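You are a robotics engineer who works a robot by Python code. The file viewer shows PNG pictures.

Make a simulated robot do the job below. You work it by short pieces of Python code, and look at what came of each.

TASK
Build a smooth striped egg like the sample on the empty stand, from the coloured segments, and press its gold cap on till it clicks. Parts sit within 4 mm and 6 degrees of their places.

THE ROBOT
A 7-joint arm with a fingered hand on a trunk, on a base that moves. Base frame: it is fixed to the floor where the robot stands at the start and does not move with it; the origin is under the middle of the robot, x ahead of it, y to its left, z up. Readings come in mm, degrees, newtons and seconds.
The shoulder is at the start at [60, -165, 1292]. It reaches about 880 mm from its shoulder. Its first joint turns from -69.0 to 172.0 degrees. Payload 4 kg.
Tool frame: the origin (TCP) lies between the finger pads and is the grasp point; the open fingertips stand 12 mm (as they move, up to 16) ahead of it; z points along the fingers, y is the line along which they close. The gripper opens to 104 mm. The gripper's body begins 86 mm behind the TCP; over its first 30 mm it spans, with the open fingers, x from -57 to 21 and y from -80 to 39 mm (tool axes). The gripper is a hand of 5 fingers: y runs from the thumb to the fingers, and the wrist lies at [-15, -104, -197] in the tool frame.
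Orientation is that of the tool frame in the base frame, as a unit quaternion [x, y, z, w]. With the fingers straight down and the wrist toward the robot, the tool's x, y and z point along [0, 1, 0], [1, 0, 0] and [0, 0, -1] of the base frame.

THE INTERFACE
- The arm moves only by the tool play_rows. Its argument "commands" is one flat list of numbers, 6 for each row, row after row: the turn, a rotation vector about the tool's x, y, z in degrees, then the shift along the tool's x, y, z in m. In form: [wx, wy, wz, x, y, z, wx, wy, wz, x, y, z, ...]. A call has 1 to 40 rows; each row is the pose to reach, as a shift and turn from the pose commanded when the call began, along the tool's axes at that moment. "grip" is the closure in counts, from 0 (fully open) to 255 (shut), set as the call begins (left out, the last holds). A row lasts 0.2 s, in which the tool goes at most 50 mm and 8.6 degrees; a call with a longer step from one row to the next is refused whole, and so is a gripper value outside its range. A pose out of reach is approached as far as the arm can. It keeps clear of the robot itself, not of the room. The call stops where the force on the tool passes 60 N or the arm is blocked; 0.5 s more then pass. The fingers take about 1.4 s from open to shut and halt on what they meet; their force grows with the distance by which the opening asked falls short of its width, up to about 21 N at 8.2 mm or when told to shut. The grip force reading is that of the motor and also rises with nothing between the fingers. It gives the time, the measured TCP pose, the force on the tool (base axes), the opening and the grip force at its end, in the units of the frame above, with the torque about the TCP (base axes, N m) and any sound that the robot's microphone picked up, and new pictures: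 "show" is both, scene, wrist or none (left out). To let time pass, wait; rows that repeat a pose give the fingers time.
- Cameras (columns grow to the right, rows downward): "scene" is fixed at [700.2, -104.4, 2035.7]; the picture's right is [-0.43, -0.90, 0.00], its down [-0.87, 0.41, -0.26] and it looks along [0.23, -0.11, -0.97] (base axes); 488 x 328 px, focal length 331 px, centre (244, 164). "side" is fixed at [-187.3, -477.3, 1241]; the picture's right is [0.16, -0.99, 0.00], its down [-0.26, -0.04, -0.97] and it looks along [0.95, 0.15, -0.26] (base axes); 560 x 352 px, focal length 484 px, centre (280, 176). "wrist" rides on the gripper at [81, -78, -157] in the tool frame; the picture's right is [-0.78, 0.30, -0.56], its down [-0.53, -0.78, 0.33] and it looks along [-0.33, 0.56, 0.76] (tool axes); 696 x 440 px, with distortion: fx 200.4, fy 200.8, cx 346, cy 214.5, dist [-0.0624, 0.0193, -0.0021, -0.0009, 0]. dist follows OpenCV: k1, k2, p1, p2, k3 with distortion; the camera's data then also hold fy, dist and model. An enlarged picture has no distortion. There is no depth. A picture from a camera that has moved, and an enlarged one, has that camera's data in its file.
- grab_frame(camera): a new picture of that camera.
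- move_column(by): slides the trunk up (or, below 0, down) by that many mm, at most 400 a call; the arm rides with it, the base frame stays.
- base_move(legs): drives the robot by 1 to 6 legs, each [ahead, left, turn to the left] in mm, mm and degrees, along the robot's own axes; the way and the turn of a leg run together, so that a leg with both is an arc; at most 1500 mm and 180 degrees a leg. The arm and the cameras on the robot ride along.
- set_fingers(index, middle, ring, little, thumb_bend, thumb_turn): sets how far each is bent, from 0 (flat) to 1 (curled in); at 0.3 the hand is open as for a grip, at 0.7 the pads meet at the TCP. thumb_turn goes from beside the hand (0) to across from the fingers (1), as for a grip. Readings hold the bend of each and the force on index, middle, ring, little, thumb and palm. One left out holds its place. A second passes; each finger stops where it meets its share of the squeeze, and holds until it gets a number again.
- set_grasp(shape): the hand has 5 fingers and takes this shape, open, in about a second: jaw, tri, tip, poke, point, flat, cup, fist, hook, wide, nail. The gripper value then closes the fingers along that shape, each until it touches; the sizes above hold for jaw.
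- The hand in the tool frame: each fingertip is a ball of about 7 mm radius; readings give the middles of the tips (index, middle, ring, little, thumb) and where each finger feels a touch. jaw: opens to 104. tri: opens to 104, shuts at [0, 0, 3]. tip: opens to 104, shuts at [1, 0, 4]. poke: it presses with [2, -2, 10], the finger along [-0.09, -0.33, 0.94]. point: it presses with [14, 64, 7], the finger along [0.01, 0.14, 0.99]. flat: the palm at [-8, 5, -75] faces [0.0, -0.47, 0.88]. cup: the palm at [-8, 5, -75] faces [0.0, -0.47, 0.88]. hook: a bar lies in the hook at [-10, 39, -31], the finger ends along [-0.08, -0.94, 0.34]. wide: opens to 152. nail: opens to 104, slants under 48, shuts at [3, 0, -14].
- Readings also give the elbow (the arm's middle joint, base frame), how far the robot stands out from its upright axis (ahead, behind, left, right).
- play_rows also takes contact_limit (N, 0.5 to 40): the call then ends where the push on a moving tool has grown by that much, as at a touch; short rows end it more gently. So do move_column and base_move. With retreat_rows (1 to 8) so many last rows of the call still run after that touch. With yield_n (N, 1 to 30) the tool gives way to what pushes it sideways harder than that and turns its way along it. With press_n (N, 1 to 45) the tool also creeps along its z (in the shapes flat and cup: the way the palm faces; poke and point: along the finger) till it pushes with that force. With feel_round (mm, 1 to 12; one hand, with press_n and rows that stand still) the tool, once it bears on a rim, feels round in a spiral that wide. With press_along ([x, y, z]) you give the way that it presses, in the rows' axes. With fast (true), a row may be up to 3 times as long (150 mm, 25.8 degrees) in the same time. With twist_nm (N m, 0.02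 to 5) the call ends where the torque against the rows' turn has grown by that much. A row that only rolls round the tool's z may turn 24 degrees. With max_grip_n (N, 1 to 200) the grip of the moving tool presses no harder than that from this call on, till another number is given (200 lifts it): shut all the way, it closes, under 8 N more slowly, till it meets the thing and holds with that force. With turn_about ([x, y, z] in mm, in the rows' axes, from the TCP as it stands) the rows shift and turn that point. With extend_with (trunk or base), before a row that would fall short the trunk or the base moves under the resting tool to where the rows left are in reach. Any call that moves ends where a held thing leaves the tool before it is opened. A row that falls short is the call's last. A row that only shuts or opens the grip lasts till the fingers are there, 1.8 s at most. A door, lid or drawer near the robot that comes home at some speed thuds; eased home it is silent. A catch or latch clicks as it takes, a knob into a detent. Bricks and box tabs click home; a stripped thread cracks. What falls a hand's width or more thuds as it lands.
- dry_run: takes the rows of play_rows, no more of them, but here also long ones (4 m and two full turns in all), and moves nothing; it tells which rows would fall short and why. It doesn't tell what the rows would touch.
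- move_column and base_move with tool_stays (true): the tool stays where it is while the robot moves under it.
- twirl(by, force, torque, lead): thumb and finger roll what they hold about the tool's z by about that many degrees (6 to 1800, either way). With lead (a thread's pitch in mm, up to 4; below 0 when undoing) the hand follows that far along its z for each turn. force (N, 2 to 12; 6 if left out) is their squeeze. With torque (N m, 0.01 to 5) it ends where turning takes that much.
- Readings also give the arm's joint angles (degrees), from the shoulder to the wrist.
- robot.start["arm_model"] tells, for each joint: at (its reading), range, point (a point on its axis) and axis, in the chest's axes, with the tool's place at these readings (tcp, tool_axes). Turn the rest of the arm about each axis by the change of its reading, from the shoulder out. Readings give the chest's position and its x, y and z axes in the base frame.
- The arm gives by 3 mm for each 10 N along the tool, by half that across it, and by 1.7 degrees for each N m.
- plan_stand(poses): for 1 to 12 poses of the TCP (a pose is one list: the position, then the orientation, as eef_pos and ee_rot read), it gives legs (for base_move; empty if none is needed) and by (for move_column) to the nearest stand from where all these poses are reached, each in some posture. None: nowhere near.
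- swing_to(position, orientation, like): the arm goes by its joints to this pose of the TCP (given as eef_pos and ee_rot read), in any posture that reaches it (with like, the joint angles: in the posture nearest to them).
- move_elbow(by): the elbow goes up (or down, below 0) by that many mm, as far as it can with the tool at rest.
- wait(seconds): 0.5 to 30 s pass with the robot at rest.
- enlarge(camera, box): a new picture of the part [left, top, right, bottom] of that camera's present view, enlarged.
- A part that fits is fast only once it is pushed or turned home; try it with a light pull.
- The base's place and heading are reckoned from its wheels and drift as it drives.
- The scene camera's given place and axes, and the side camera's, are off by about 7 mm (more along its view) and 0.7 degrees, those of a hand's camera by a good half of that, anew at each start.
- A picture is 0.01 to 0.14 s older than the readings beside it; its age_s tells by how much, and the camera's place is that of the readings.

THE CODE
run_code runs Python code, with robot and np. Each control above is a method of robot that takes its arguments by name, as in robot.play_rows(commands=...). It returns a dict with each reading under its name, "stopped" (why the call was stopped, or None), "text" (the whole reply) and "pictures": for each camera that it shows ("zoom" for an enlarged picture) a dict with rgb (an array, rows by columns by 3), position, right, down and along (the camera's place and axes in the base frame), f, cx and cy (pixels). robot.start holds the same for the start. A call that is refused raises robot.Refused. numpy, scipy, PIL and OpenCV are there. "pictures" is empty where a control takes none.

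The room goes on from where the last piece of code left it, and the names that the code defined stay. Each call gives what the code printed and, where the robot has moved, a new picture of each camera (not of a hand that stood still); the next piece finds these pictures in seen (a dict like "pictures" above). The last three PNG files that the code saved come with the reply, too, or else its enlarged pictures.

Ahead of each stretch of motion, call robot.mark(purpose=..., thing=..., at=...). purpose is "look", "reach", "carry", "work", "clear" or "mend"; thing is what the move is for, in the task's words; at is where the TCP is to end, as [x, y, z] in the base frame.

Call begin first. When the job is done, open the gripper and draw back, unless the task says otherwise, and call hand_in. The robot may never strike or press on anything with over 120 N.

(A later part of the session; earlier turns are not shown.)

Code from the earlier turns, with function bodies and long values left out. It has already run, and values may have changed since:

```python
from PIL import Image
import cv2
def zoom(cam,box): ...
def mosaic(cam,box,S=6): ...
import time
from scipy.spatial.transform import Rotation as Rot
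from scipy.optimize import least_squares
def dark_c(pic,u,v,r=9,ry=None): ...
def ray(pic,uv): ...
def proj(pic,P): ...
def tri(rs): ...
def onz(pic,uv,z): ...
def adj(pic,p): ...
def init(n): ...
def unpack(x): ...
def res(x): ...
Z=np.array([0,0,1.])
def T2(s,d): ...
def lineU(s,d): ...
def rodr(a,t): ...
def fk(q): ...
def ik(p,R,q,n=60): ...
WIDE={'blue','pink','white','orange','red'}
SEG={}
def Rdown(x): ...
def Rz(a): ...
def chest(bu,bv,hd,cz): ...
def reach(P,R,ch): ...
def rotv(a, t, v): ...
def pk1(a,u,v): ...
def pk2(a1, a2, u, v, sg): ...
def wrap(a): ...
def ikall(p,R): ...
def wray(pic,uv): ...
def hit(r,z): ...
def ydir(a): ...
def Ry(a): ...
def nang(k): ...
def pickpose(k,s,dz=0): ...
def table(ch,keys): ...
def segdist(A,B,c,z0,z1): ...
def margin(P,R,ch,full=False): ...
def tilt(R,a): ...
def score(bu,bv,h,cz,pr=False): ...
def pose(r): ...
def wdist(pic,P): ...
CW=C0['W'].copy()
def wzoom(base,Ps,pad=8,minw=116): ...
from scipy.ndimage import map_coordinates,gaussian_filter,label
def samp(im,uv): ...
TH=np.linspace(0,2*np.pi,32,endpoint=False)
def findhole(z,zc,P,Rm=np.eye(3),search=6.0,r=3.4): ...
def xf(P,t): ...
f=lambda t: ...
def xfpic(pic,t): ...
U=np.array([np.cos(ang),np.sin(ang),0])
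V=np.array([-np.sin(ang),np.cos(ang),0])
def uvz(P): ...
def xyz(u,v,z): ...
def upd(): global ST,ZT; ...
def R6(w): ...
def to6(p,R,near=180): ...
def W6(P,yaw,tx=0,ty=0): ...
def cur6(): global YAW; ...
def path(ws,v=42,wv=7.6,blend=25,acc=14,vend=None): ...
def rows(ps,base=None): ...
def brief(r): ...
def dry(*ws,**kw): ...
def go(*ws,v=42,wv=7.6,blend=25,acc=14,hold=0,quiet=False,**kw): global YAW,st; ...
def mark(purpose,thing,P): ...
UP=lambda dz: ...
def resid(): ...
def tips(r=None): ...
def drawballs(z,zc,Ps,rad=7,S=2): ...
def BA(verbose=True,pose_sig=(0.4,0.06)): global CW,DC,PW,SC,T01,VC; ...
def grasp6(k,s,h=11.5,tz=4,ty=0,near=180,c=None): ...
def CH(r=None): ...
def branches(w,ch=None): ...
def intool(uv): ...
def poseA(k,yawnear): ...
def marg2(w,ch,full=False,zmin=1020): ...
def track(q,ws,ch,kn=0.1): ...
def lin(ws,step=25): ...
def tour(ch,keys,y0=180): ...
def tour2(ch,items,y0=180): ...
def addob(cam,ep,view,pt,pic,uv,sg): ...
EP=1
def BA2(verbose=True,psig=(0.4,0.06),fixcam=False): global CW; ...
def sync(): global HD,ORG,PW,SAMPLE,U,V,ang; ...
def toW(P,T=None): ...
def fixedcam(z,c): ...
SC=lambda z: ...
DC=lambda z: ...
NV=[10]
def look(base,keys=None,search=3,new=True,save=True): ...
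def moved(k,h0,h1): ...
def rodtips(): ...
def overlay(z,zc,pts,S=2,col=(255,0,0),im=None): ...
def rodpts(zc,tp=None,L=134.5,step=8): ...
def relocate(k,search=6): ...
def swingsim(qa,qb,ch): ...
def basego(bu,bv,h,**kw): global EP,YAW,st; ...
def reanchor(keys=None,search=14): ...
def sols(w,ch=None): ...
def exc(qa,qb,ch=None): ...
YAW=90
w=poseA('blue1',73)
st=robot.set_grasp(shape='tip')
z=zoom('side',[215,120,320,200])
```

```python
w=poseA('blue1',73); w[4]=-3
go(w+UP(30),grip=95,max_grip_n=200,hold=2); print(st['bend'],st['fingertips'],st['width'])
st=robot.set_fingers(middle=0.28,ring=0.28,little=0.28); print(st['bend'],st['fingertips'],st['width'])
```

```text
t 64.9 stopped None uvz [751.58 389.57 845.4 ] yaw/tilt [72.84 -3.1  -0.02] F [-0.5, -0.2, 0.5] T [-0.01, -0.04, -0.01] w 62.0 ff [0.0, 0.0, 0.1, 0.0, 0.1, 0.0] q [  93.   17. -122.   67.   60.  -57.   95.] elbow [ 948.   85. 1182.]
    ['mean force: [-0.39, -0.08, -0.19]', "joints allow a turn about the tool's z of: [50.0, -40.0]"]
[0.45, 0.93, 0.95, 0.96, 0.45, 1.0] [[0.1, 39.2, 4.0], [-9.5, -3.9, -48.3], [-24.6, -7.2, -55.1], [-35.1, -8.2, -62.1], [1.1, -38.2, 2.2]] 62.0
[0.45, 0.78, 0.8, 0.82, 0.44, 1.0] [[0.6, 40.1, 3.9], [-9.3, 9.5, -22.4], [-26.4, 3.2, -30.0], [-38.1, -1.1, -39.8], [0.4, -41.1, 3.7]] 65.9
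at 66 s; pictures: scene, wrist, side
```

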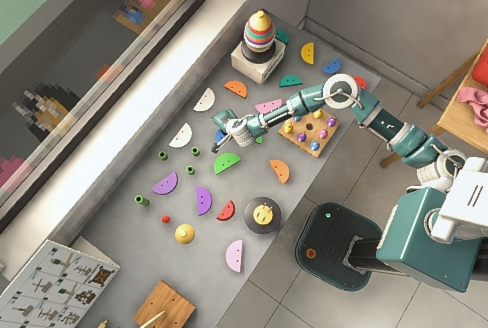

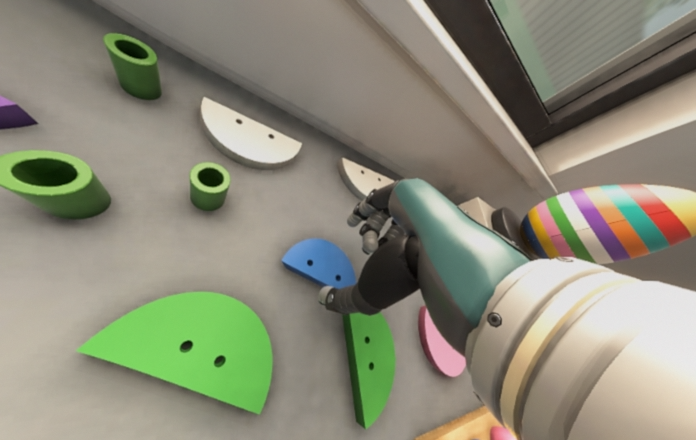

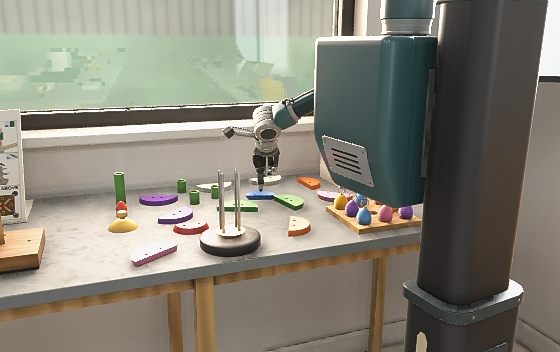

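```python
def nowtips():
    r=robot.dry_run(commands=[0]*6); p,R=pose(st); return (np.array(r['fingertips at the last pose, as now bent (base frame)'])-p)@R, r['text'].split('\n')[-1]
for i in range(3):
    t,tx=nowtips(); print(t.round().tolist(),tx); time.sleep(1.0)
z=zoom('wrist',[280,170,470,340]); Image.fromarray(z['rgb']).save('b.png')
```

```text
[[1.0, 41.0, 4.0], [-10.0, 9.0, -23.0], [-27.0, 3.0, -30.0], [-38.0, -1.0, -41.0], [1.0, -40.0, 3.0]] fingertips at the last pose, as now bent (base frame): [[1195.0, -212.0, 844.0], [1165.0, -230.0, 869.0], [1163.0, -248.0, 876.0], [1161.0, -260.0, 886.0], [1116.0, -230.0, 840.0]]
[[1.0, 41.0, 4.0], [-10.0, 9.0, -23.0], [-27.0, 3.0, -30.0], [-38.0, -1.0, -41.0], [1.0, -40.0, 3.0]] fingertips at the last pose, as now bent (base frame): [[1195.0, -212.0, 844.0], [1165.0, -230.0, 869.0], [1163.0, -248.0, 876.0], [1161.0, -260.0, 886.0], [1116.0, -230.0, 840.0]]
[[1.0, 41.0, 4.0], [-10.0, 9.0, -23.0], [-27.0, 3.0, -30.0], [-38.0, -1.0, -41.0], [1.0, -40.0, 3.0]] fingertips at the last pose, as now bent (base frame): [[1195.0, -212.0, 844.0], [1165.0, -230.0, 869.0], [1163.0, -248.0, 876.0], [1161.0, -260.0, 886.0], [1116.0, -230.0, 840.0]]
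at 66 s; pictures: scene, wrist, side, b.png
```

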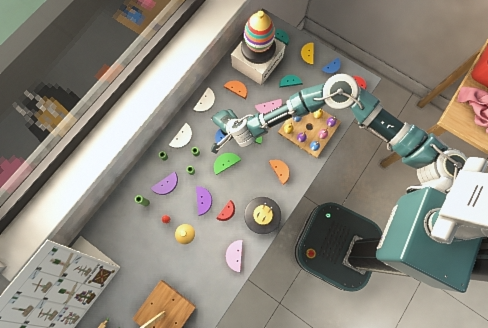

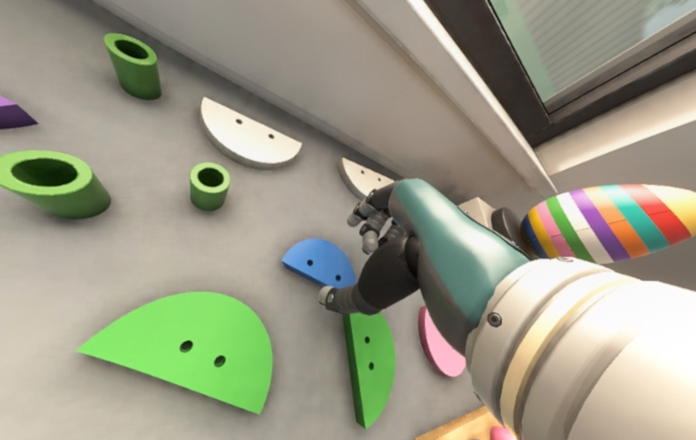

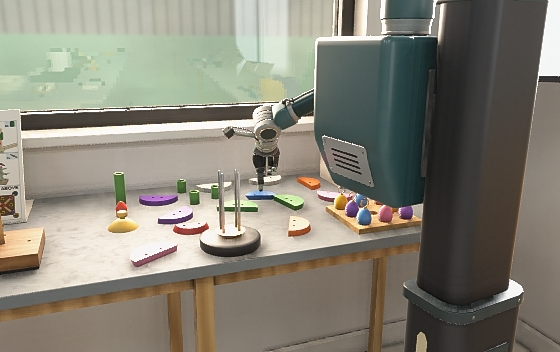

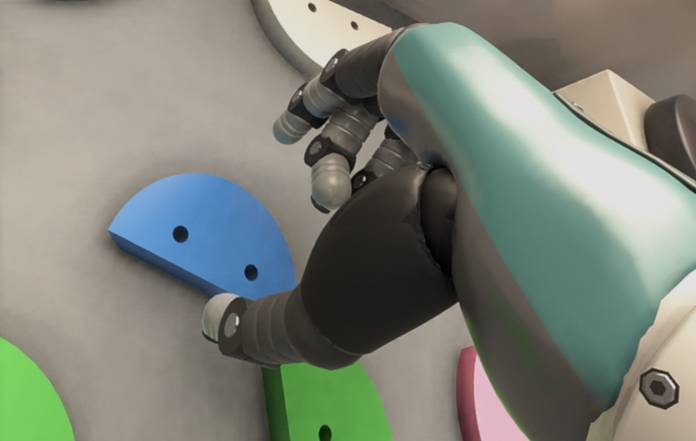

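```python
st=robot.wait(seconds=2); print(st['time'],st['bend'],st['fingertips'],st['width'],st['finger forces'])
```

```text
68.3 [0.45, 0.42, 0.5, 0.63, 0.46, 0.99] [[0.6, 40.1, 3.9], [-11.0, 46.4, -0.9], [-27.0, 36.3, -6.0], [-38.4, 23.4, -19.9], [0.6, -40.1, 2.8]] 65.6 [0.1, 0.0, 0.1, 0.1, 0.0, 0.0]
at 68 s; pictures: scene, wrist, side
```

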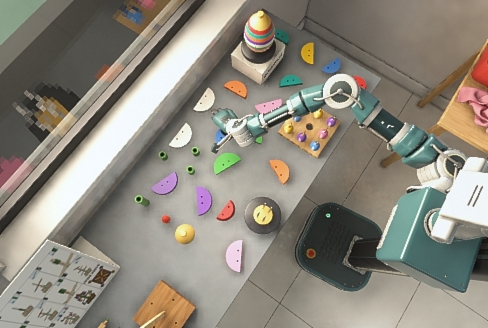

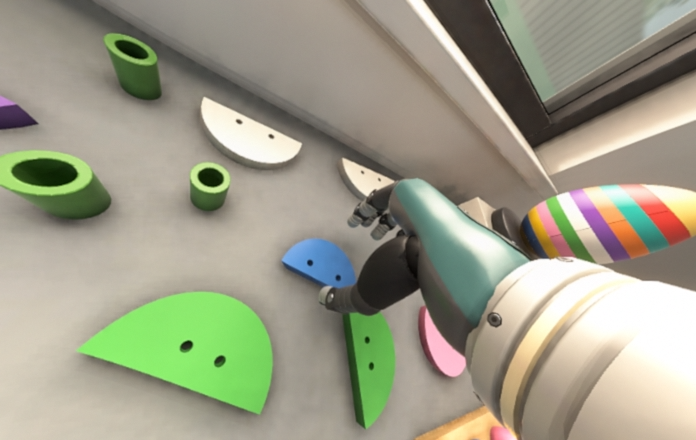

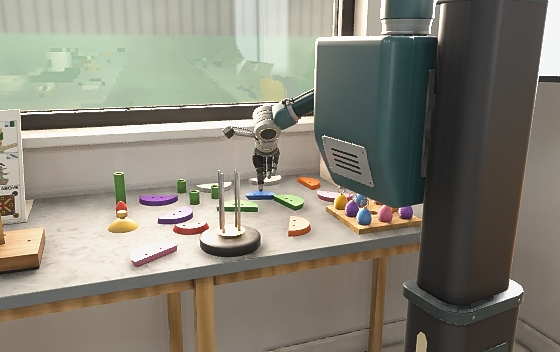

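```python
def pickw(k,yn,Zh=14.0,tx=0,ty=0,mid=None,xo=0.6,yo=0.0):
    g=SEG[k]; w=poseA(k,yn); w[4]=tx; w[5]=ty; R=R6(w)
    P=g['c']+g['n']*(mid or (g['R']+0.7)/2); P[2]=ZT+Zh
    w[:3]=P-R[:,0]*xo-R[:,1]*yo; return w
def closeup(S=1,side=True):
    z=zoom('wrist',[265,185,425,335]); im=drawballs(z,adj(z,CW),tips()[[0,4]],S=1)
    if side:
        c=proj(DC(robot.start['pictures']['side']),pose(st)[0]); z2=zoom('side',[c[0]-46,c[1]-34,c[0]+47,c[1]+24]); i2=drawballs(z2,DC(z2),tips()[[0,4]],S=1)
        im=np.hstack([im,np.pad(i2,((0,im.shape[0]-i2.shape[0]),(0,0),(0,0)))])
    Image.fromarray(im).save('b.png'); return z
w=pickw('blue1',73,Zh=16.2,tx=-2)
go(w,v=20,hold=1); print(cur6()-w)
st=robot.set_fingers(index=0.65,thumb_bend=0.65); brief(st); print(st['bend'],st['fingertips'],st['finger_force'])
z=closeup()
```

```text
t 69.6 stopped None uvz [752.35 390.51 816.2 ] yaw/tilt [73.32 -2.11 -0.08] F [0.0, -0.2, 0.3] T [0.01, 0.0, 0.04] w 65.6 ff [0.1, 0.1, 0.0, 0.1, 0.0, 0.1] q [  89.   16. -122.   63.   59.  -55.   94.] elbow [ 942.   86. 1163.]
    ["joints allow a turn about the tool's z of: [50.0, -40.0]"]
[ 0.34 -0.3  -0.63  0.2  -0.11 -0.08]
t 71.0 stopped None uvz [752.4  390.59 816.3 ] yaw/tilt [73.32 -2.11 -0.08] F [1.0, -0.5, 0.1] T [0.03, -0.03, 0.01] w 16.2 ff [0.2, 0.1, 0.0, 0.0, 0.0, 0.1] q [  89.   16. -122.   63.   59.  -55.   94.] elbow [ 942.   86. 1163.]
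    ['mean force: [0.13, 0.14, 0.01]']
[0.58, 0.28, 0.28, 0.39, 0.66, 1.0] [[8.6, 20.4, 5.2], [-10.5, 63.1, 2.6], [-28.0, 61.9, 0.5], [-41.8, 49.8, -16.9], [3.1, -9.4, 2.0]] 0.0
at 71 s; pictures: scene, wrist, side, b.png
```

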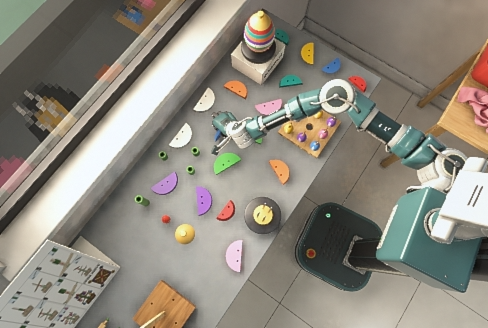

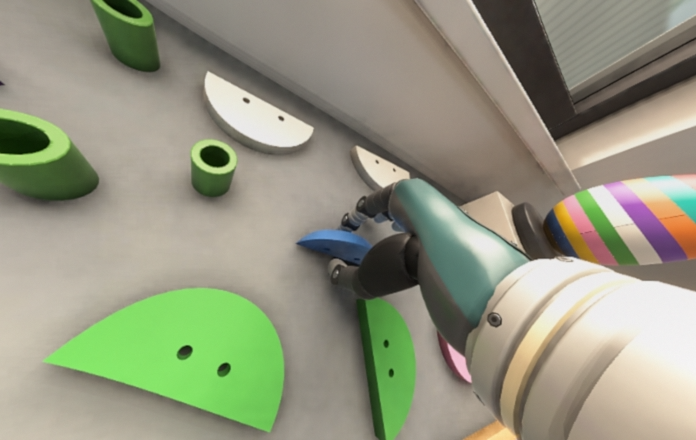

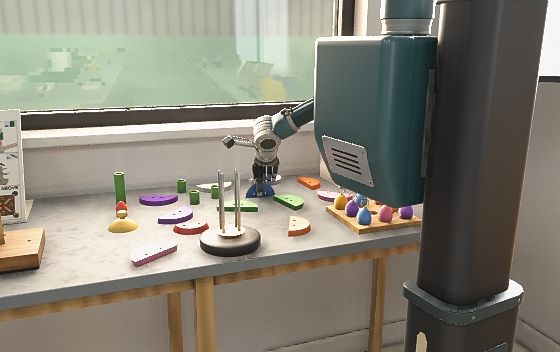

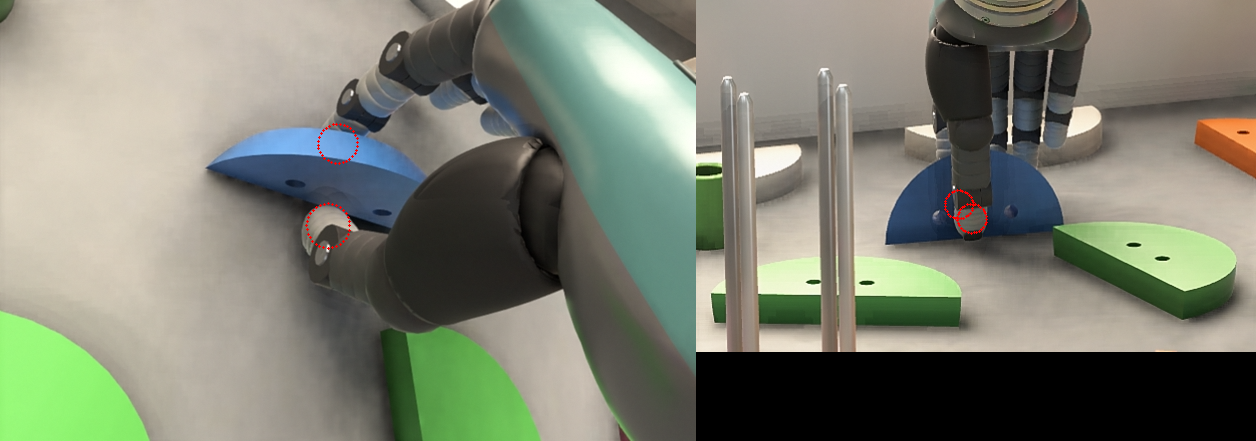

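```python
w=cur6(); y=ydir(w[3]); Y=lambda d:np.r_[y*d,0,0,0]
mark('mend','blue segment',w+UP(20)+Y(20))
st=robot.set_fingers(index=0.25); print(st['bend'],st['fingertips'],st['finger forces'])
z=closeup()
```

```text
[0.32, 0.28, 0.28, 0.28, 0.65, 0.99] [[6.4, 58.1, 2.2], [-10.5, 63.1, 2.6], [-28.0, 61.9, 0.5], [-44.4, 59.0, -19.5], [2.0, -14.7, 3.1]] [0.0, 0.0, 0.0, 0.0, 0.0, 0.0]
at 73 s; pictures: scene, wrist, side, b.png
```

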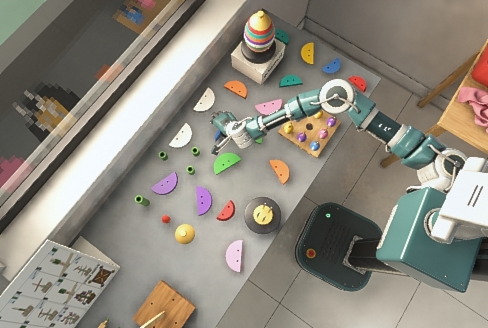

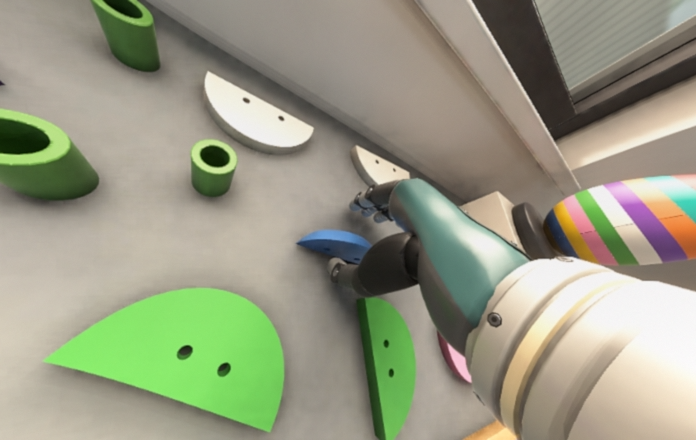

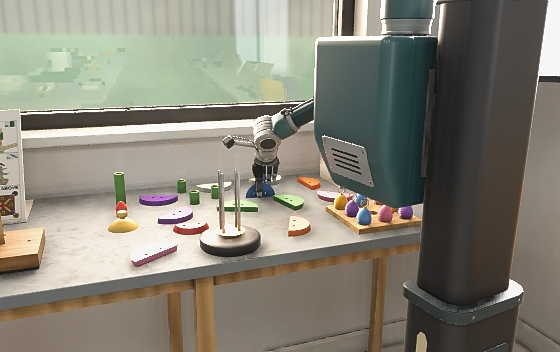

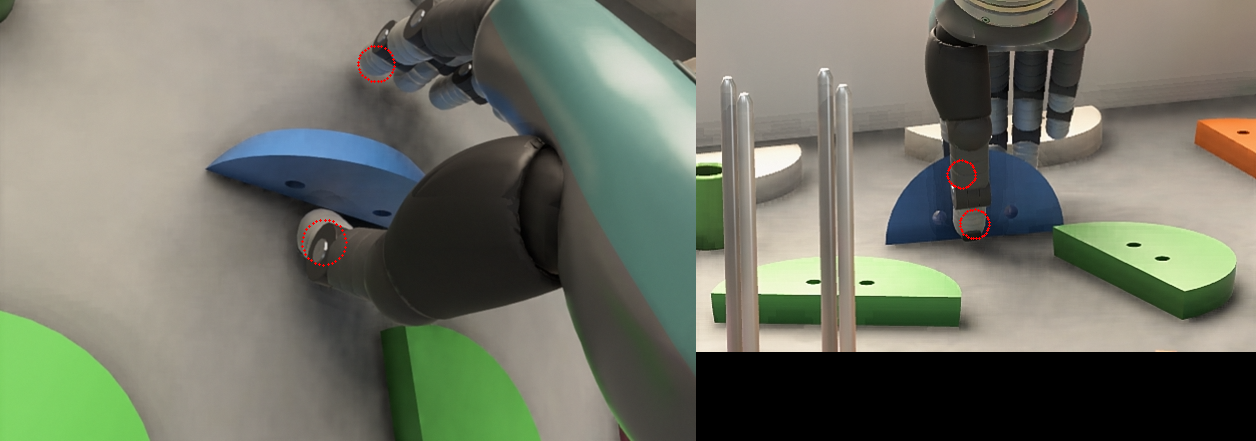

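```python
w=cur6()
go(w+UP(22),w+UP(22)+Y(6),v=12,blend=3,quiet=True)
w=cur6(); go(w+Y(21),v=3,hold=2,show='wrist')
z=closeup()
```

```text
t 76.0 stopped None uvz [758.74 416.   837.9 ] yaw/tilt [73.32 -2.04  0.01] F [-0.4, 0.0, -0.4] T [-0.02, -0.01, -0.02] w 61.8 ff [0.0, 0.1, 0.0, 0.0, 0.1, 0.0] q [  90.   15. -120.   57.   63.  -54.   87.] elbow [ 936.   86. 1168.]
    ['mean force: [0.16, -0.03, -0.25]', "joints allow a turn about the tool's z of: [40.0, -40.0]"]
at 76 s; pictures: scene, wrist, side, b.png
```

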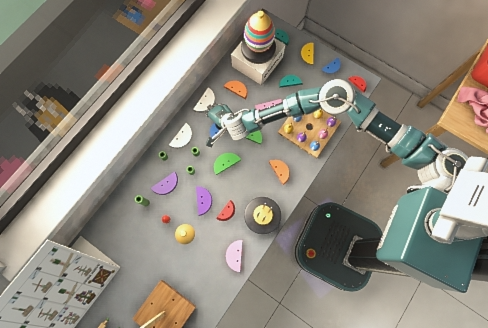

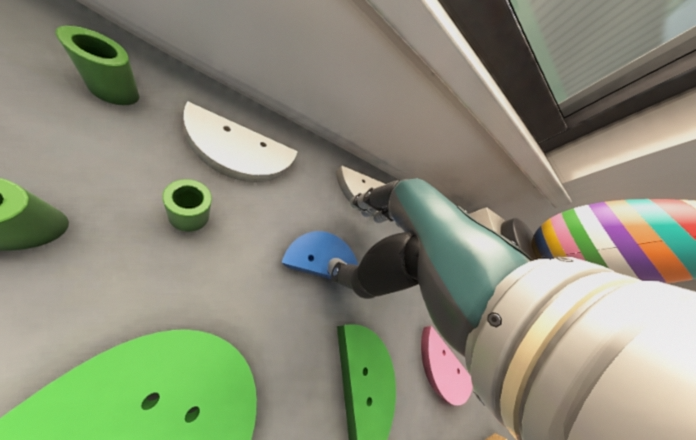

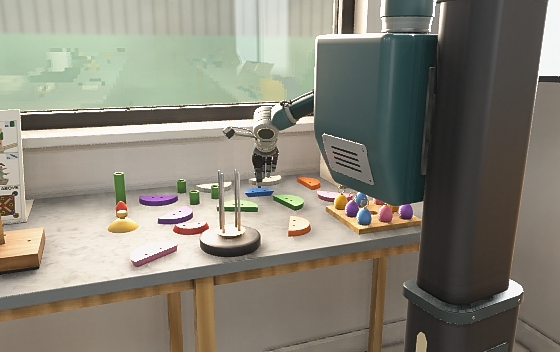

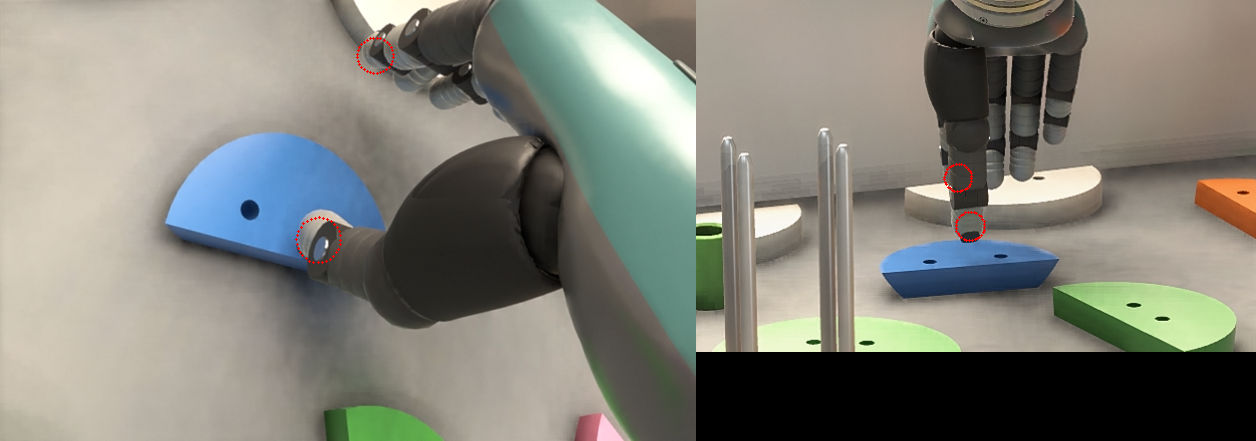

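```python
RT=dict(blue=45.2,yellow=51.3,pink=54.7,green=55.8,white=55.4,purple=53.4,orange=49.8,teal=44.5,red=37.5)
ORDER=list(RT); RB=dict(zip(ORDER,[35.5]+[RT[c] for c in ORDER[:-1]])); TK=14.0; GAP=0.5; RH=3.4
def model(col,Rt=None,Rb=None,g=None,rh=None,tk=None):
    Rt=Rt or RT[col]; Rb=Rb or RB[col]; g=GAP if g is None else g; rh=rh or RH; tk=tk or TK
    s,off=(18,12) if col in WIDE else (12,18); P=[];T=[];K=[]
    def add(p,t,k): P.append(p);T.append(t);K.append(k)
    for a in np.linspace(0.06,np.pi-0.06,60):
        add([Rt*np.cos(a),Rt*np.sin(a),0],[-np.sin(a),np.cos(a),0],0); add([Rb*np.cos(a),Rb*np.sin(a),-tk],[-np.sin(a),np.cos(a),0],3)
    for x in np.linspace(-.96,.96,40): add([x*Rt,g,0],[1,0,0],1); add([x*Rb,g,-tk],[1,0,0],4)
    for sx in(-1,1):
        for a in TH[::2]: add([sx*s+rh*np.cos(a),off+rh*np.sin(a),0],[-np.sin(a),np.cos(a),0],2)
        for t in np.linspace(.2,.8,5): add([sx*(Rt+(Rb-Rt)*t),g,-tk*t],[sx*(Rb-Rt),0,-tk],5)
    return np.array(P,float),np.array(T,float),np.array(K)
def occl(Pw,cam,r=None):
    r=r or st; p,R=pose(r); ft=np.array(r['fingertips']); th,ix=ft[4],ft[0]
    caps=[(th,[4,th[1]*.6-19,-20],10.5),([4,th[1]*.6-19,-20],[4,th[1]*.3-30,-52],12),([4,th[1]*.3-30,-60],[4,-35,-90],18),(ix,[6,ix[1]*.6+15,-20],9.5),([6,ix[1]*.6+15,-20],[6,33,-80],12),([0,30,-85],[-5,-80,-150],24)]
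    caps+=[(ft[i],[ft[i][0],38,-75],10) for i in(1,2,3)]
    Pt=(Pw-p)@R; c=(cam-p)@R; hid=np.zeros(len(Pw),bool); d=Pt-c; L=np.linalg.norm(d,axis=1); d=d/L[:,None]
    for a,b,rad in caps:
        for t in np.linspace(0,1,8):
            q=np.array(a)*(1-t)+np.array(b)*t-c; s=d@q; hid|=((q@q-s*s)<rad*rad)&(s<L+2)
    return hid
def fitseg(col,views,c0,R0,free=(0,1,5),wins=(3.0,1.5,0.8),shape=False,prior=None,hand=True,draw='fit.png'):
    """views: list of (picture, corrected camera, weight). Returns centre and axes (chord, n, up)."""
    x=np.zeros(6+5); ims=[gaussian_filter(v[0]['rgb'].astype(np.float32),(0.7,0.7,0)) for v in views]
    fr=list(free)+([6,7,8,9,10] if shape else [])
    def world(x):
        P,T,K=model(col,RT[col]+x[6],RB[col]+x[7],GAP+x[8],RH+x[9],TK+x[10]); R=R0@Rot.from_rotvec(np.radians(x[3:6])).as_matrix()
        return c0+R0@x[:3]+P@R.T,T@R.T,K,R,P
    for win in list(wins)+[wins[-1]]:
        Pw,Tw,K,R,Pl=world(x); M=[]
        for im,(z,zc,wt) in zip(ims,views):
            cl=(zc['position']-(c0+R0@x[:3]))@R; vis=np.ones(len(K),bool); sl=(RB[col]-RT[col])/TK
            rad=Pl[:,:2]/np.linalg.norm(Pl[:,:2],axis=1)[:,None]; nf=np.c_[rad,np.full(len(K),sl)]; fac=((cl-Pl)*nf).sum(1)/np.linalg.norm(cl-Pl,axis=1)
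            vis[(K==3)&(fac<0.2)]=False; flatv=-cl[1]/np.linalg.norm(cl)
            if flatv<0.15: vis[K>=4]=False
            if hand: vis&=~occl(Pw,zc['position'])
            uv=proj(zc,Pw); t=proj(zc,Pw+Tw/np.linalg.norm(Tw,axis=1)[:,None]*.1)-uv; nn=np.c_[-t[:,1],t[:,0]]/np.linalg.norm(t,axis=1)[:,None]
            pxmm=zc['f']/((Pw-zc['position'])@zc['along']); wpx=np.where(K==2,min(win,1.6),win)*pxmm+1.0
            vis&=(uv>wpx[:,None]+2).all(1)&(uv[:,0]<im.shape[1]-wpx-2)&(uv[:,1]<im.shape[0]-wpx-2)
            ss=np.linspace(-1,1,41); off=ss[None]*wpx[:,None]; q=uv[:,None]+off[...,None]*nn[:,None]
            gr=np.linalg.norm(samp(im,q+.7*nn[:,None])-samp(im,q-.7*nn[:,None]),axis=2); gw=gr*np.exp(-.5*ss**2/.8)
            i=gw.argmax(1); g0=gr[np.arange(len(K)),i]; ww=np.clip(gr-.6*g0[:,None],0,None)*(np.abs(off-off[np.arange(len(K)),i][:,None])<2.0)
            d=(ww*off).sum(1)/(ww.sum(1)+1e-9); vis&=(g0>7)&(i>0)&(i<40)
            M.append((zc,vis,uv+d[:,None]*nn,nn,wt*np.where(K>=3,.5,1)))
        def f(y):
            xx=x.copy(); xx[fr]=y; Pw=world(xx)[0]
            r=[(((proj(zc,Pw)-q)*nn).sum(1)*wt)[vis] for zc,vis,q,nn,wt in M]
            return np.concatenate(r+[y/np.array(prior if prior is not None else [20]*len(y))])
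        s=least_squares(f,x[fr],loss='cauchy',f_scale=max(0.6,win)); x[fr]=s.x
    Pw,Tw,K,R,Pl=world(x); res=np.abs(s.fun[:-len(fr)]); sd=np.sqrt(np.diag(np.linalg.inv(s.jac.T@s.jac)))*0.6
    if draw:
        o=[]
        for (z,zc,wt),m in zip(views,M):
            uv=proj(zc,Pw); lo=uv.min(0)-14; hi=uv.max(0)+14; S=min(2.5,440/(hi-lo)[0],330/(hi-lo)[1])
            im=cv2.warpAffine(z['rgb'],np.array([[S,0,(.5-lo[0])*S-.5],[0,S,(.5-lo[1])*S-.5]]),(int((hi-lo)[0]*S),330),flags=cv2.INTER_CUBIC)
            for q in uv[m[1]]: cv2.circle(im,tuple(int(v*16) for v in (q-lo)*S-.5),12,(255,0,0) if col!='red' else (0,0,255),-1,cv2.LINE_AA,4)
            o.append(im)
        Image.fromarray(np.hstack(o)).save(draw)
    return c0+R0@x[:3],R,dict(x=x.round(2),n=len(res),med=round(float(np.median(res)),2),inl=round(float((res<1).mean()),2),sd=sd.round(2))
def frame(n): return np.stack([np.cross(n,Z),n,Z],1)
def sidez(P,w=93):
    c=proj(DC(robot.start['pictures']['side']),P); z=zoom('side',[c[0]-w/2,c[1]-w*.31,c[0]+w/2,c[1]+w*.31]); return (z,DC(z),1.0)
zc=adj(z,CW); A=onz(zc,(166,224),ZT+14); H=onz(zc,(250,209),ZT+14); n=ydir(77); c0=H+np.cross(n,Z)*18-12*n
c,R,info=fitseg('blue',[(z,zc,1)],c0,frame(n),wins=(5,3,1.5,.8),shape=True); print(uvz(c),info)
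```

```text
[753.36 399.99 814.63] {'x': array([  1.69,   2.59,   0.  ,   0.  ,   0.  ,   8.77,  -0.32,  -0.01,  -0.2 ,   0.  , -14.  ]), 'n': 110, 'med': 0.04, 'inl': 1.0, 'sd': array([ 0.05,  0.07,  0.15,  0.07, 12.  ,  0.08,  0.05,  0.37])}
at 76 s; pictures: fit.png
```

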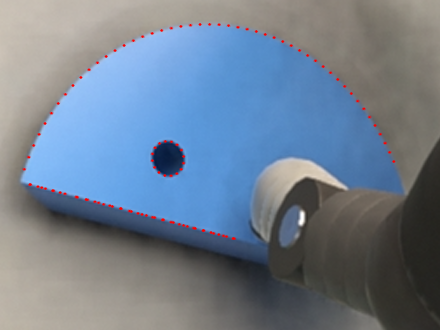

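```python
import inspect
_fit=fitseg
RT['blue']=44.9; RB['yellow']=44.9; GAP=0.3
src=None
def setseg(k,c,R):
    s,off=(18,12) if k[:-1] in WIDE else (12,18); n=R[:,1].copy(); n[2]=0; n/=np.linalg.norm(n); a=np.cross(n,Z); c=np.r_[c[:2],ZT+14]
    SEG[k]['n']=n; moved(k,c+n*off-a*s,c+n*off+a*s)
setseg('blue1',c,R); print(uvz(SEG['blue1']['c']),nang('blue1'))
mark('reach','blue segment',poseA('blue1',80))
st=robot.set_fingers(index=0.47,thumb_bend=0.50); print(st['bend'],st['fingertips'])
def grasp_from_tips(k,T,hi,ht,gap_static=1.0,static='index',ft=None,xoff=0.0,near=None):
    """TCP pose that puts index and thumb on the segment's axis at the given heights over the table"""
    ft=np.array(st['fingertips']) if ft is None else ft; ix,th=ft[0],ft[4]; g=SEG[k]; n=g['n']; col=k[:-1]; d=n if T else -n
    yaw0=np.degrees(np.arctan2(d@V,d@U)); yaw0=(near or YAW)+wrap(yaw0-(near or YAW))
    def f(a):
        v=R6([0,0,0,a[0],a[1],0])@(ix-th); return [v@np.cross(d,Z),v[2]-(hi-ht)]
    a=least_squares(f,[yaw0,0]).x; R=R6([0,0,0,a[0],a[1],0])
    def rarc(h):
        hs=np.linspace(0,TK,57); rr=RB[col]+(RT[col]-RB[col])*hs/TK; m=np.abs(hs-h)<6.99; return (rr[m]+np.sqrt(49-(hs[m]-h)**2)).max()
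    onarc=(static=='index')==T; h=hi if static=='index' else ht
    P=g['c']+n*((rarc(h)+gap_static) if onarc else (GAP-7-gap_static))+np.cross(n,Z)*xoff; P[2]=ZT+h
    w=W6(P-R@(ix if static=='index' else th),a[0],a[1],0)
    span=rarc(hi if T else ht)-GAP+7
    return w,np.linalg.norm((R@(ix-th))[:2])-span-gap_static
w,free=grasp_from_tips('blue1',True,14.3,11.5,gap_static=2.5); print(uvz(w[:3]),w[3:],free)
w[2]=cur6()[2]; go(w,v=15,hold=2); print(st['bend'],st['fingertips'])
```

```text
[753.36 399.99 814.63] 85.76655170962617
[0.36, 0.28, 0.28, 0.28, 0.58, 0.99] [[6.1, 50.9, 5.3], [-10.5, 63.1, 2.6], [-28.0, 61.9, 0.5], [-44.4, 59.0, -19.5], [0.9, -33.8, 3.4]]
[756.52 402.77 817.4 ] [82.25 -3.18  0.  ] 23.740976376589487
t 78.4 stopped None uvz [756.95 403.2  839.5 ] yaw/tilt [82.2  -2.96 -0.08] F [-0.1, 0.5, 1.0] T [-0.02, 0.03, 0.02] w 56.4 ff [0.0, 0.0, 0.1, 0.0, 0.0, 0.0] q [  91.   19. -121.   65.   59.  -49.   84.] elbow [ 959.   81. 1174.]
    ['mean force: [-0.48, 0.46, -0.05]', "joints allow a turn about the tool's z of: [60.0, -30.0]"]
[0.47, 0.28, 0.28, 0.28, 0.51, 0.99] [[6.4, 37.6, 4.4], [-10.5, 63.1, 2.6], [-28.0, 61.9, 0.5], [-44.4, 59.0, -19.5], [0.9, -33.8, 3.4]]
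at 78 s; pictures: scene, wrist, side
```

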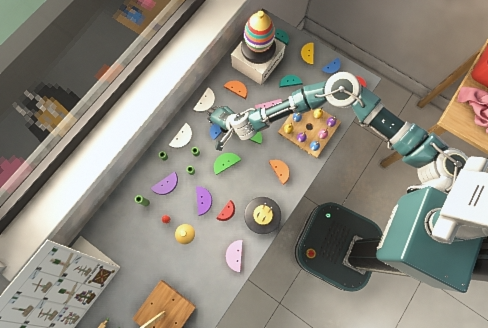

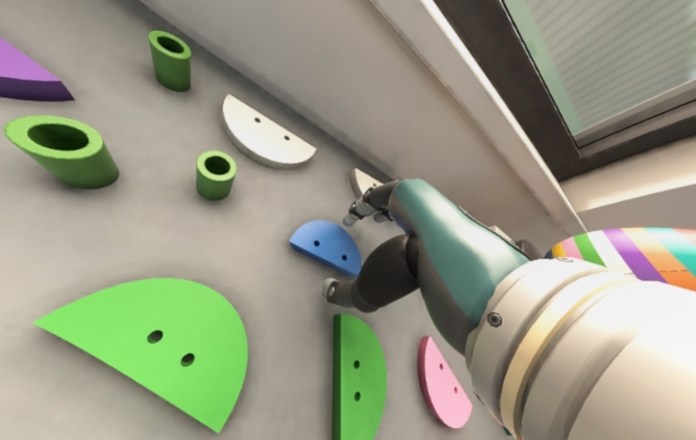

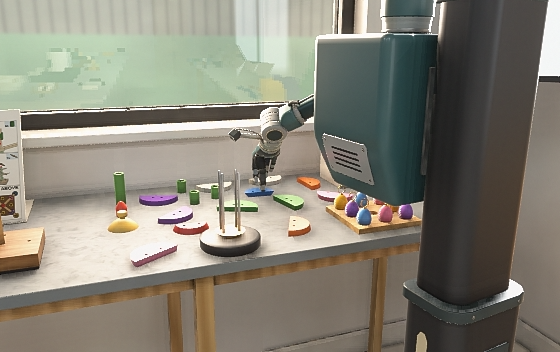

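```python
w,free=grasp_from_tips('blue1',True,14.5,11.5,gap_static=2.0); print(uvz(w[:3]),w[3:],free)
go(w,v=15,hold=2); print(cur6()-w,st['fingertips'],tips()[[0,4],2]-ZT)
z=closeup(); 
c,R,info=fitseg('blue',[(z,adj(z,CW),1)],SEG['blue1']['c'],frame(SEG['blue1']['n']),free=(0,1,2,5),wins=(1.5,.8)); print(info); print('tips in piece frame',(tips()[[0,4]]-c)@R)
```

```text
[757.98 415.41 817.42] [81.36 -3.21  0.  ] 10.973522662675911
t 79.6 stopped None uvz [756.99 414.35 817.3 ] yaw/tilt [81.44 -3.24  0.14] F [0.3, -0.6, 0.7] T [0.01, 0.01, -0.04] w 56.4 ff [0.0, 0.0, 0.0, 0.0, 0.0, 0.1] q [  89.   17. -122.   59.   60.  -46.   84.] elbow [ 946.   84. 1157.]
    ['mean force: [0.28, 0.23, -0.14]', "joints allow a turn about the tool's z of: [50.0, -30.0]"]
[-1.41  0.34 -0.12  0.08 -0.03  0.14] [[6.4, 37.6, 4.4], [-10.5, 63.1, 2.6], [-28.0, 61.9, 0.5], [-44.4, 59.0, -19.5], [0.9, -33.8, 3.4]] [14.42 11.37]
{'x': array([-0.9 ,  1.49,  0.3 ,  0.  ,  0.  ,  0.01,  0.  ,  0.  ,  0.  ,  0.  ,  0.  ]), 'n': 139, 'med': 0.11, 'inl': 0.99, 'sd': array([0.07, 0.08, 0.16, 0.09])}
tips in piece frame [[ -0.07  51.26   0.11]
 [  0.02 -20.29  -2.94]]
at 80 s; pictures: scene, wrist, side, b.png, fit.png
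```

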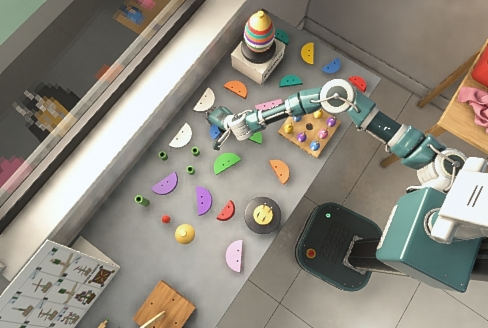

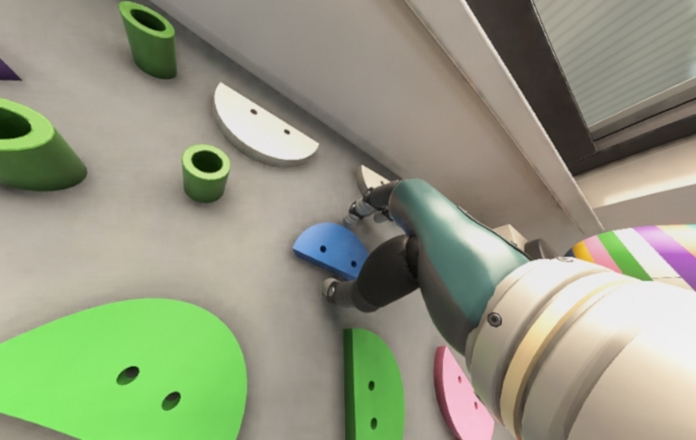

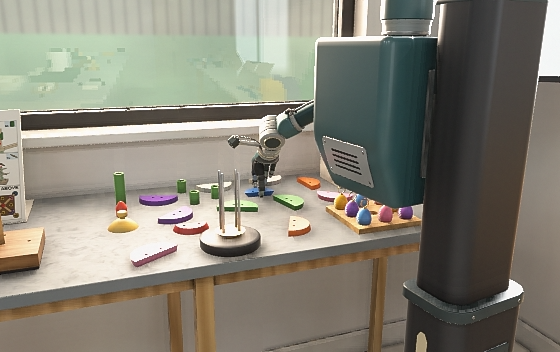

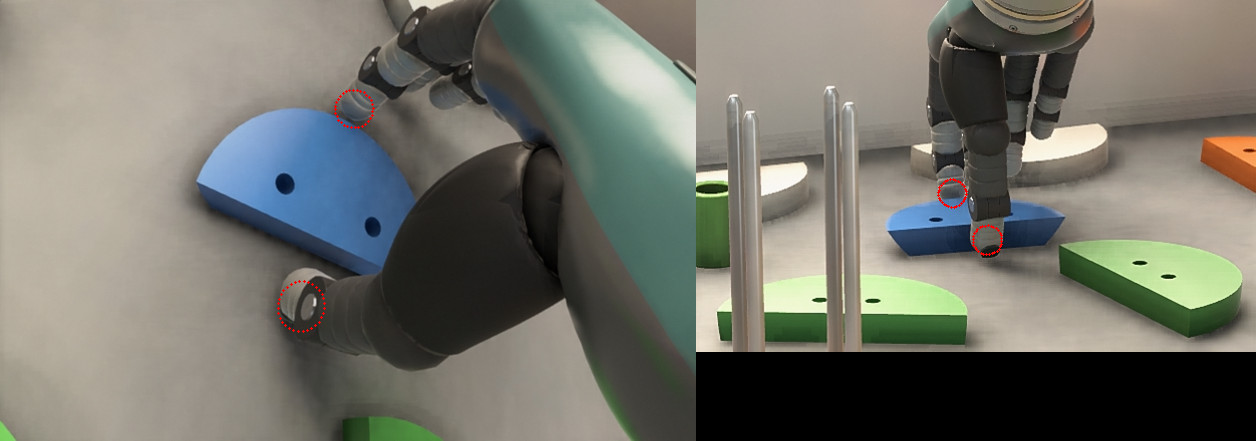

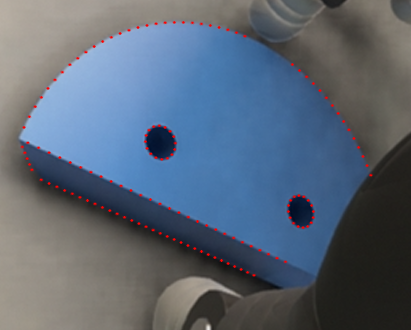

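```python
def fing(): print(st['time'],'bend',st['bend'],'ix',st['fingertips'][0],'th',st['fingertips'][4],'ff',st['finger forces'],st['finger_force'],st.get('touch'))
st=robot.set_fingers(thumb_bend=0.65); fing()
z=closeup()
c,R,info=fitseg('blue',[(z,adj(z,CW),1)],c,R,free=range(6),wins=(3,1.5,.8)); print(info); print('tips in piece frame',(tips()[[0,4]]-c)@R)
```

```text
80.9 bend [0.48, 0.28, 0.28, 0.28, 0.66, 0.99] ix [6.2, 34.9, 5.0] th [4.2, -12.0, 2.5] ff [5.4, 0.0, 0.1, 0.0, 3.1, 0.0] 4.2 [[6.2, 35.3, 10.1], None, None, None, [3.8, -6.2, 4.3]]
{'x': array([-2.22, -3.33, 12.41, -9.2 , -2.54, -4.48,  0.  ,  0.  ,  0.  ,  0.  ,  0.  ]), 'n': 33, 'med': 0.46, 'inl': 0.76, 'sd': array([0.46, 0.68, 1.6 , 0.79, 0.9 , 0.74])}
tips in piece frame [[-1.55 55.23 -0.52]
 [ 0.23  8.94 -8.49]]
at 81 s; pictures: scene, wrist, side, b.png, fit.png
```

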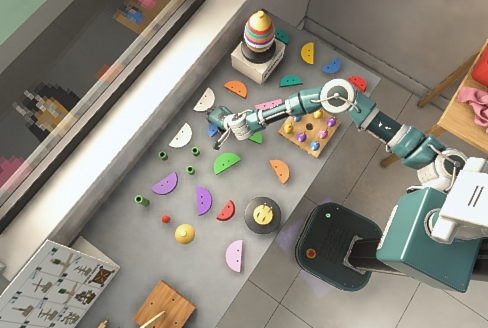

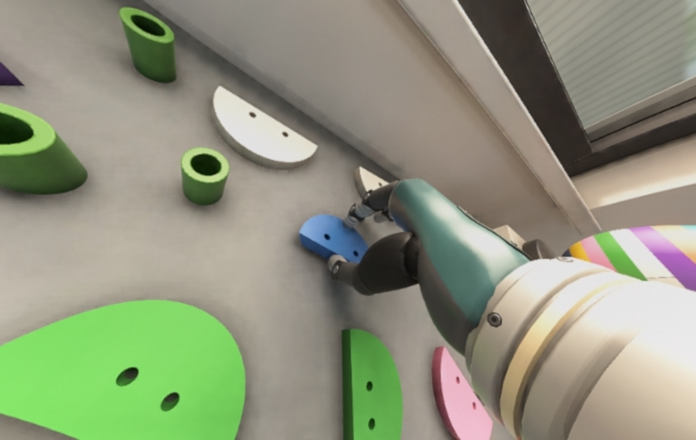

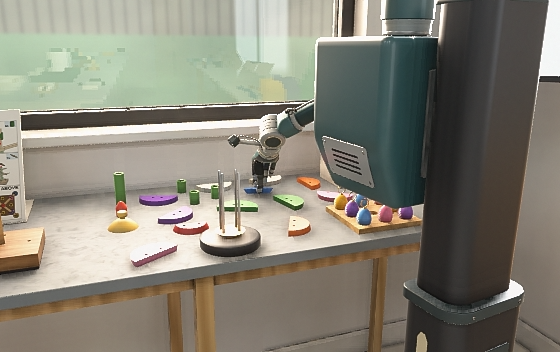

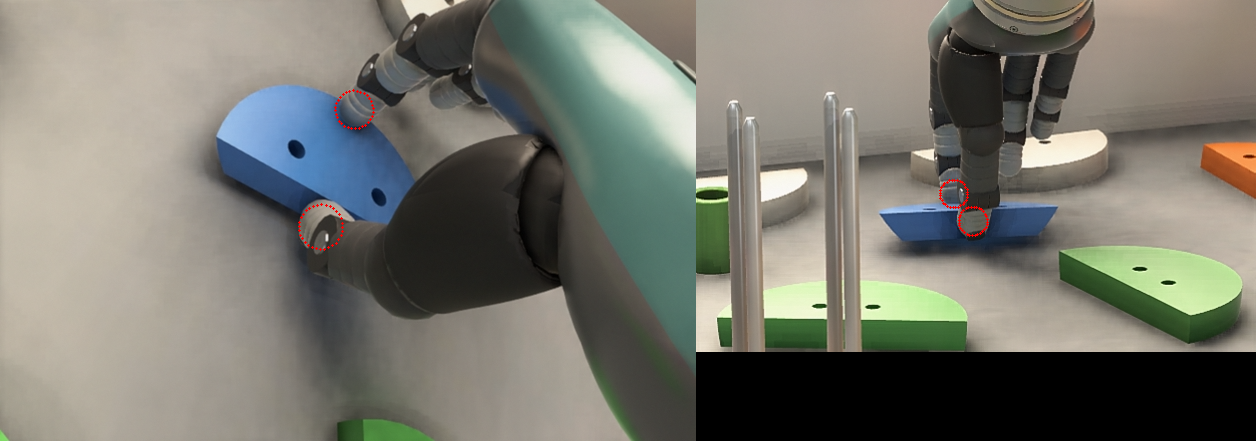

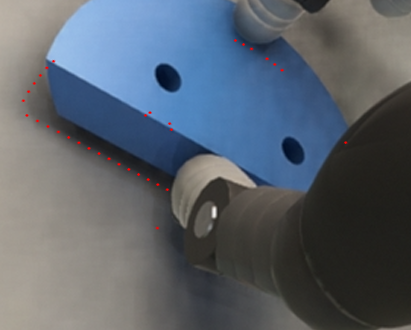

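```python
print(st['force'],st.get('mean force'))
zc=adj(z,CW); p,R_=pose(st)
def onx(uv,x,zc=zc):
    o,d=ray(zc,np.array(uv,float)); o=(o-p)@R_; d=d@R_; return o+d*(x-o[0])/d[0]
print('index DIP, PIP',onx((366,70),13.5),onx((407,31),14),'thumb IP',onx((327,238),12))
w=cur6(); mark('mend','blue segment',w+UP(18))
go(w+UP(18),v=2.2,hold=1); fing()
z=closeup()
```

```text
[0.6, -0.9, 5.0] [-0.22, -0.09, 1.16]
index DIP, PIP [13.5  42.92 -8.08] [ 14.    49.96 -29.04] thumb IP [ 12.   -22.81 -19.22]
t 82.1 stopped stopped in row 4: the held thing left the tool; the commanded pose is now the measured one uvz [756.68 416.02 821.5 ] yaw/tilt [81.28 -3.33  0.21] F [0.3, -0.1, 0.3] T [0.01, -0.03, 0.01] w 32.9 ff [2.2, 0.0, 0.1, 0.1, 1.6, 0.0] q [  89.   17. -122.   59.   60.  -46.   84.] elbow [ 947.   86. 1159.]
    ['touch: [[5.4, 38.8, 10.2], -, -, -, [4.1, -3.4, 2.7]]', "joints allow a turn about the tool's z of: [50.0, -30.0]", 'stopped in row 4: the held thing left the tool; the commanded pose is now the measured one']
82.1 bend [0.47, 0.28, 0.28, 0.28, 0.67, 0.99] ix [4.9, 36.9, 4.2] th [4.3, -10.8, 0.8] ff [2.2, 0.0, 0.1, 0.1, 1.6, 0.0] 2.0 [[5.4, 38.8, 10.2], None, None, None, [4.1, -3.4, 2.7]]
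at 82 s; pictures: scene, wrist, side, b.png
```

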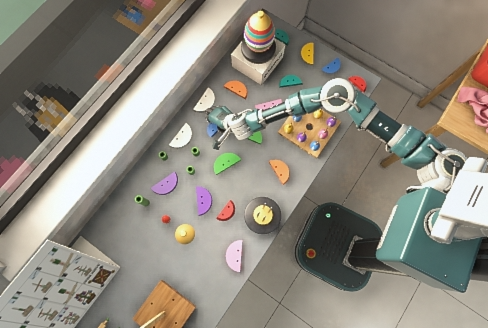

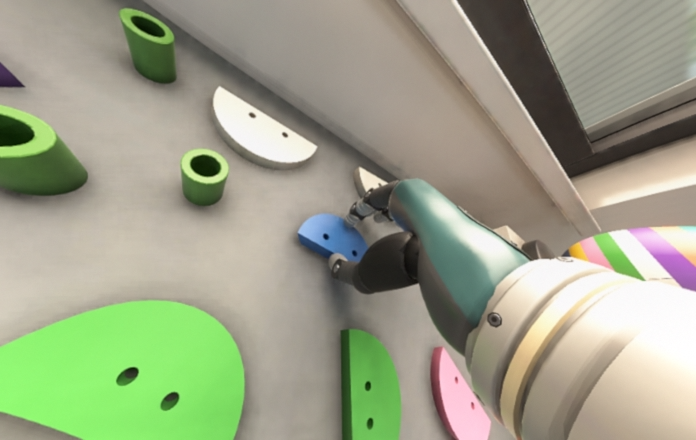

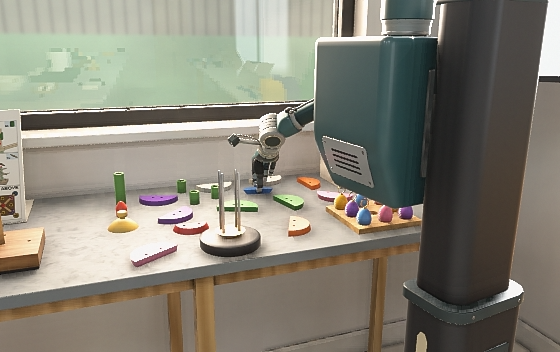

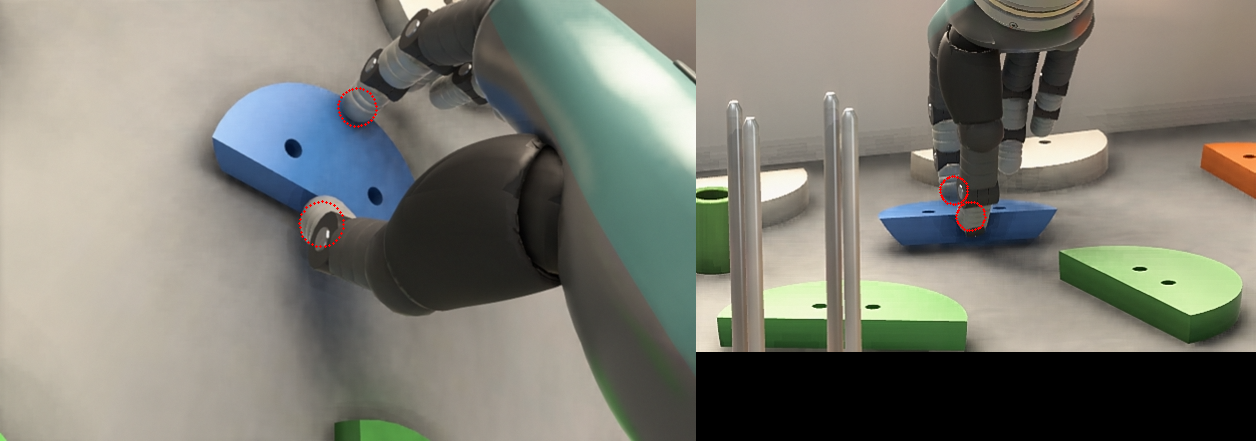

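```python
w=cur6(); y=ydir(w[3])
go(w+UP(16),v=3,quiet=True)
st=robot.set_fingers(index=0.32,thumb_bend=0.60); fing()
st=robot.wait(seconds=0.6); fing()
z=zoom('wrist',[290,175,406,248]); Image.fromarray(drawballs(z,adj(z,CW),tips()[[0,1,4]],S=1)).save('a.png'); zf=z
z=closeup()
```

```text
85.1 bend [0.36, 0.28, 0.28, 0.28, 0.59, 0.99] ix [5.9, 51.4, 4.9] th [1.7, -21.5, 2.7] ff [0.0, 0.0, 0.1, 0.1, 0.0, 0.0] 0.0 None
85.7 bend [0.33, 0.28, 0.28, 0.28, 0.58, 0.99] ix [6.0, 53.2, 5.4] th [1.3, -20.9, 3.0] ff [0.0, 0.0, 0.0, 0.0, 0.0, 0.1] 0.1 None
at 86 s; pictures: scene, wrist, side, a.png, b.png
```

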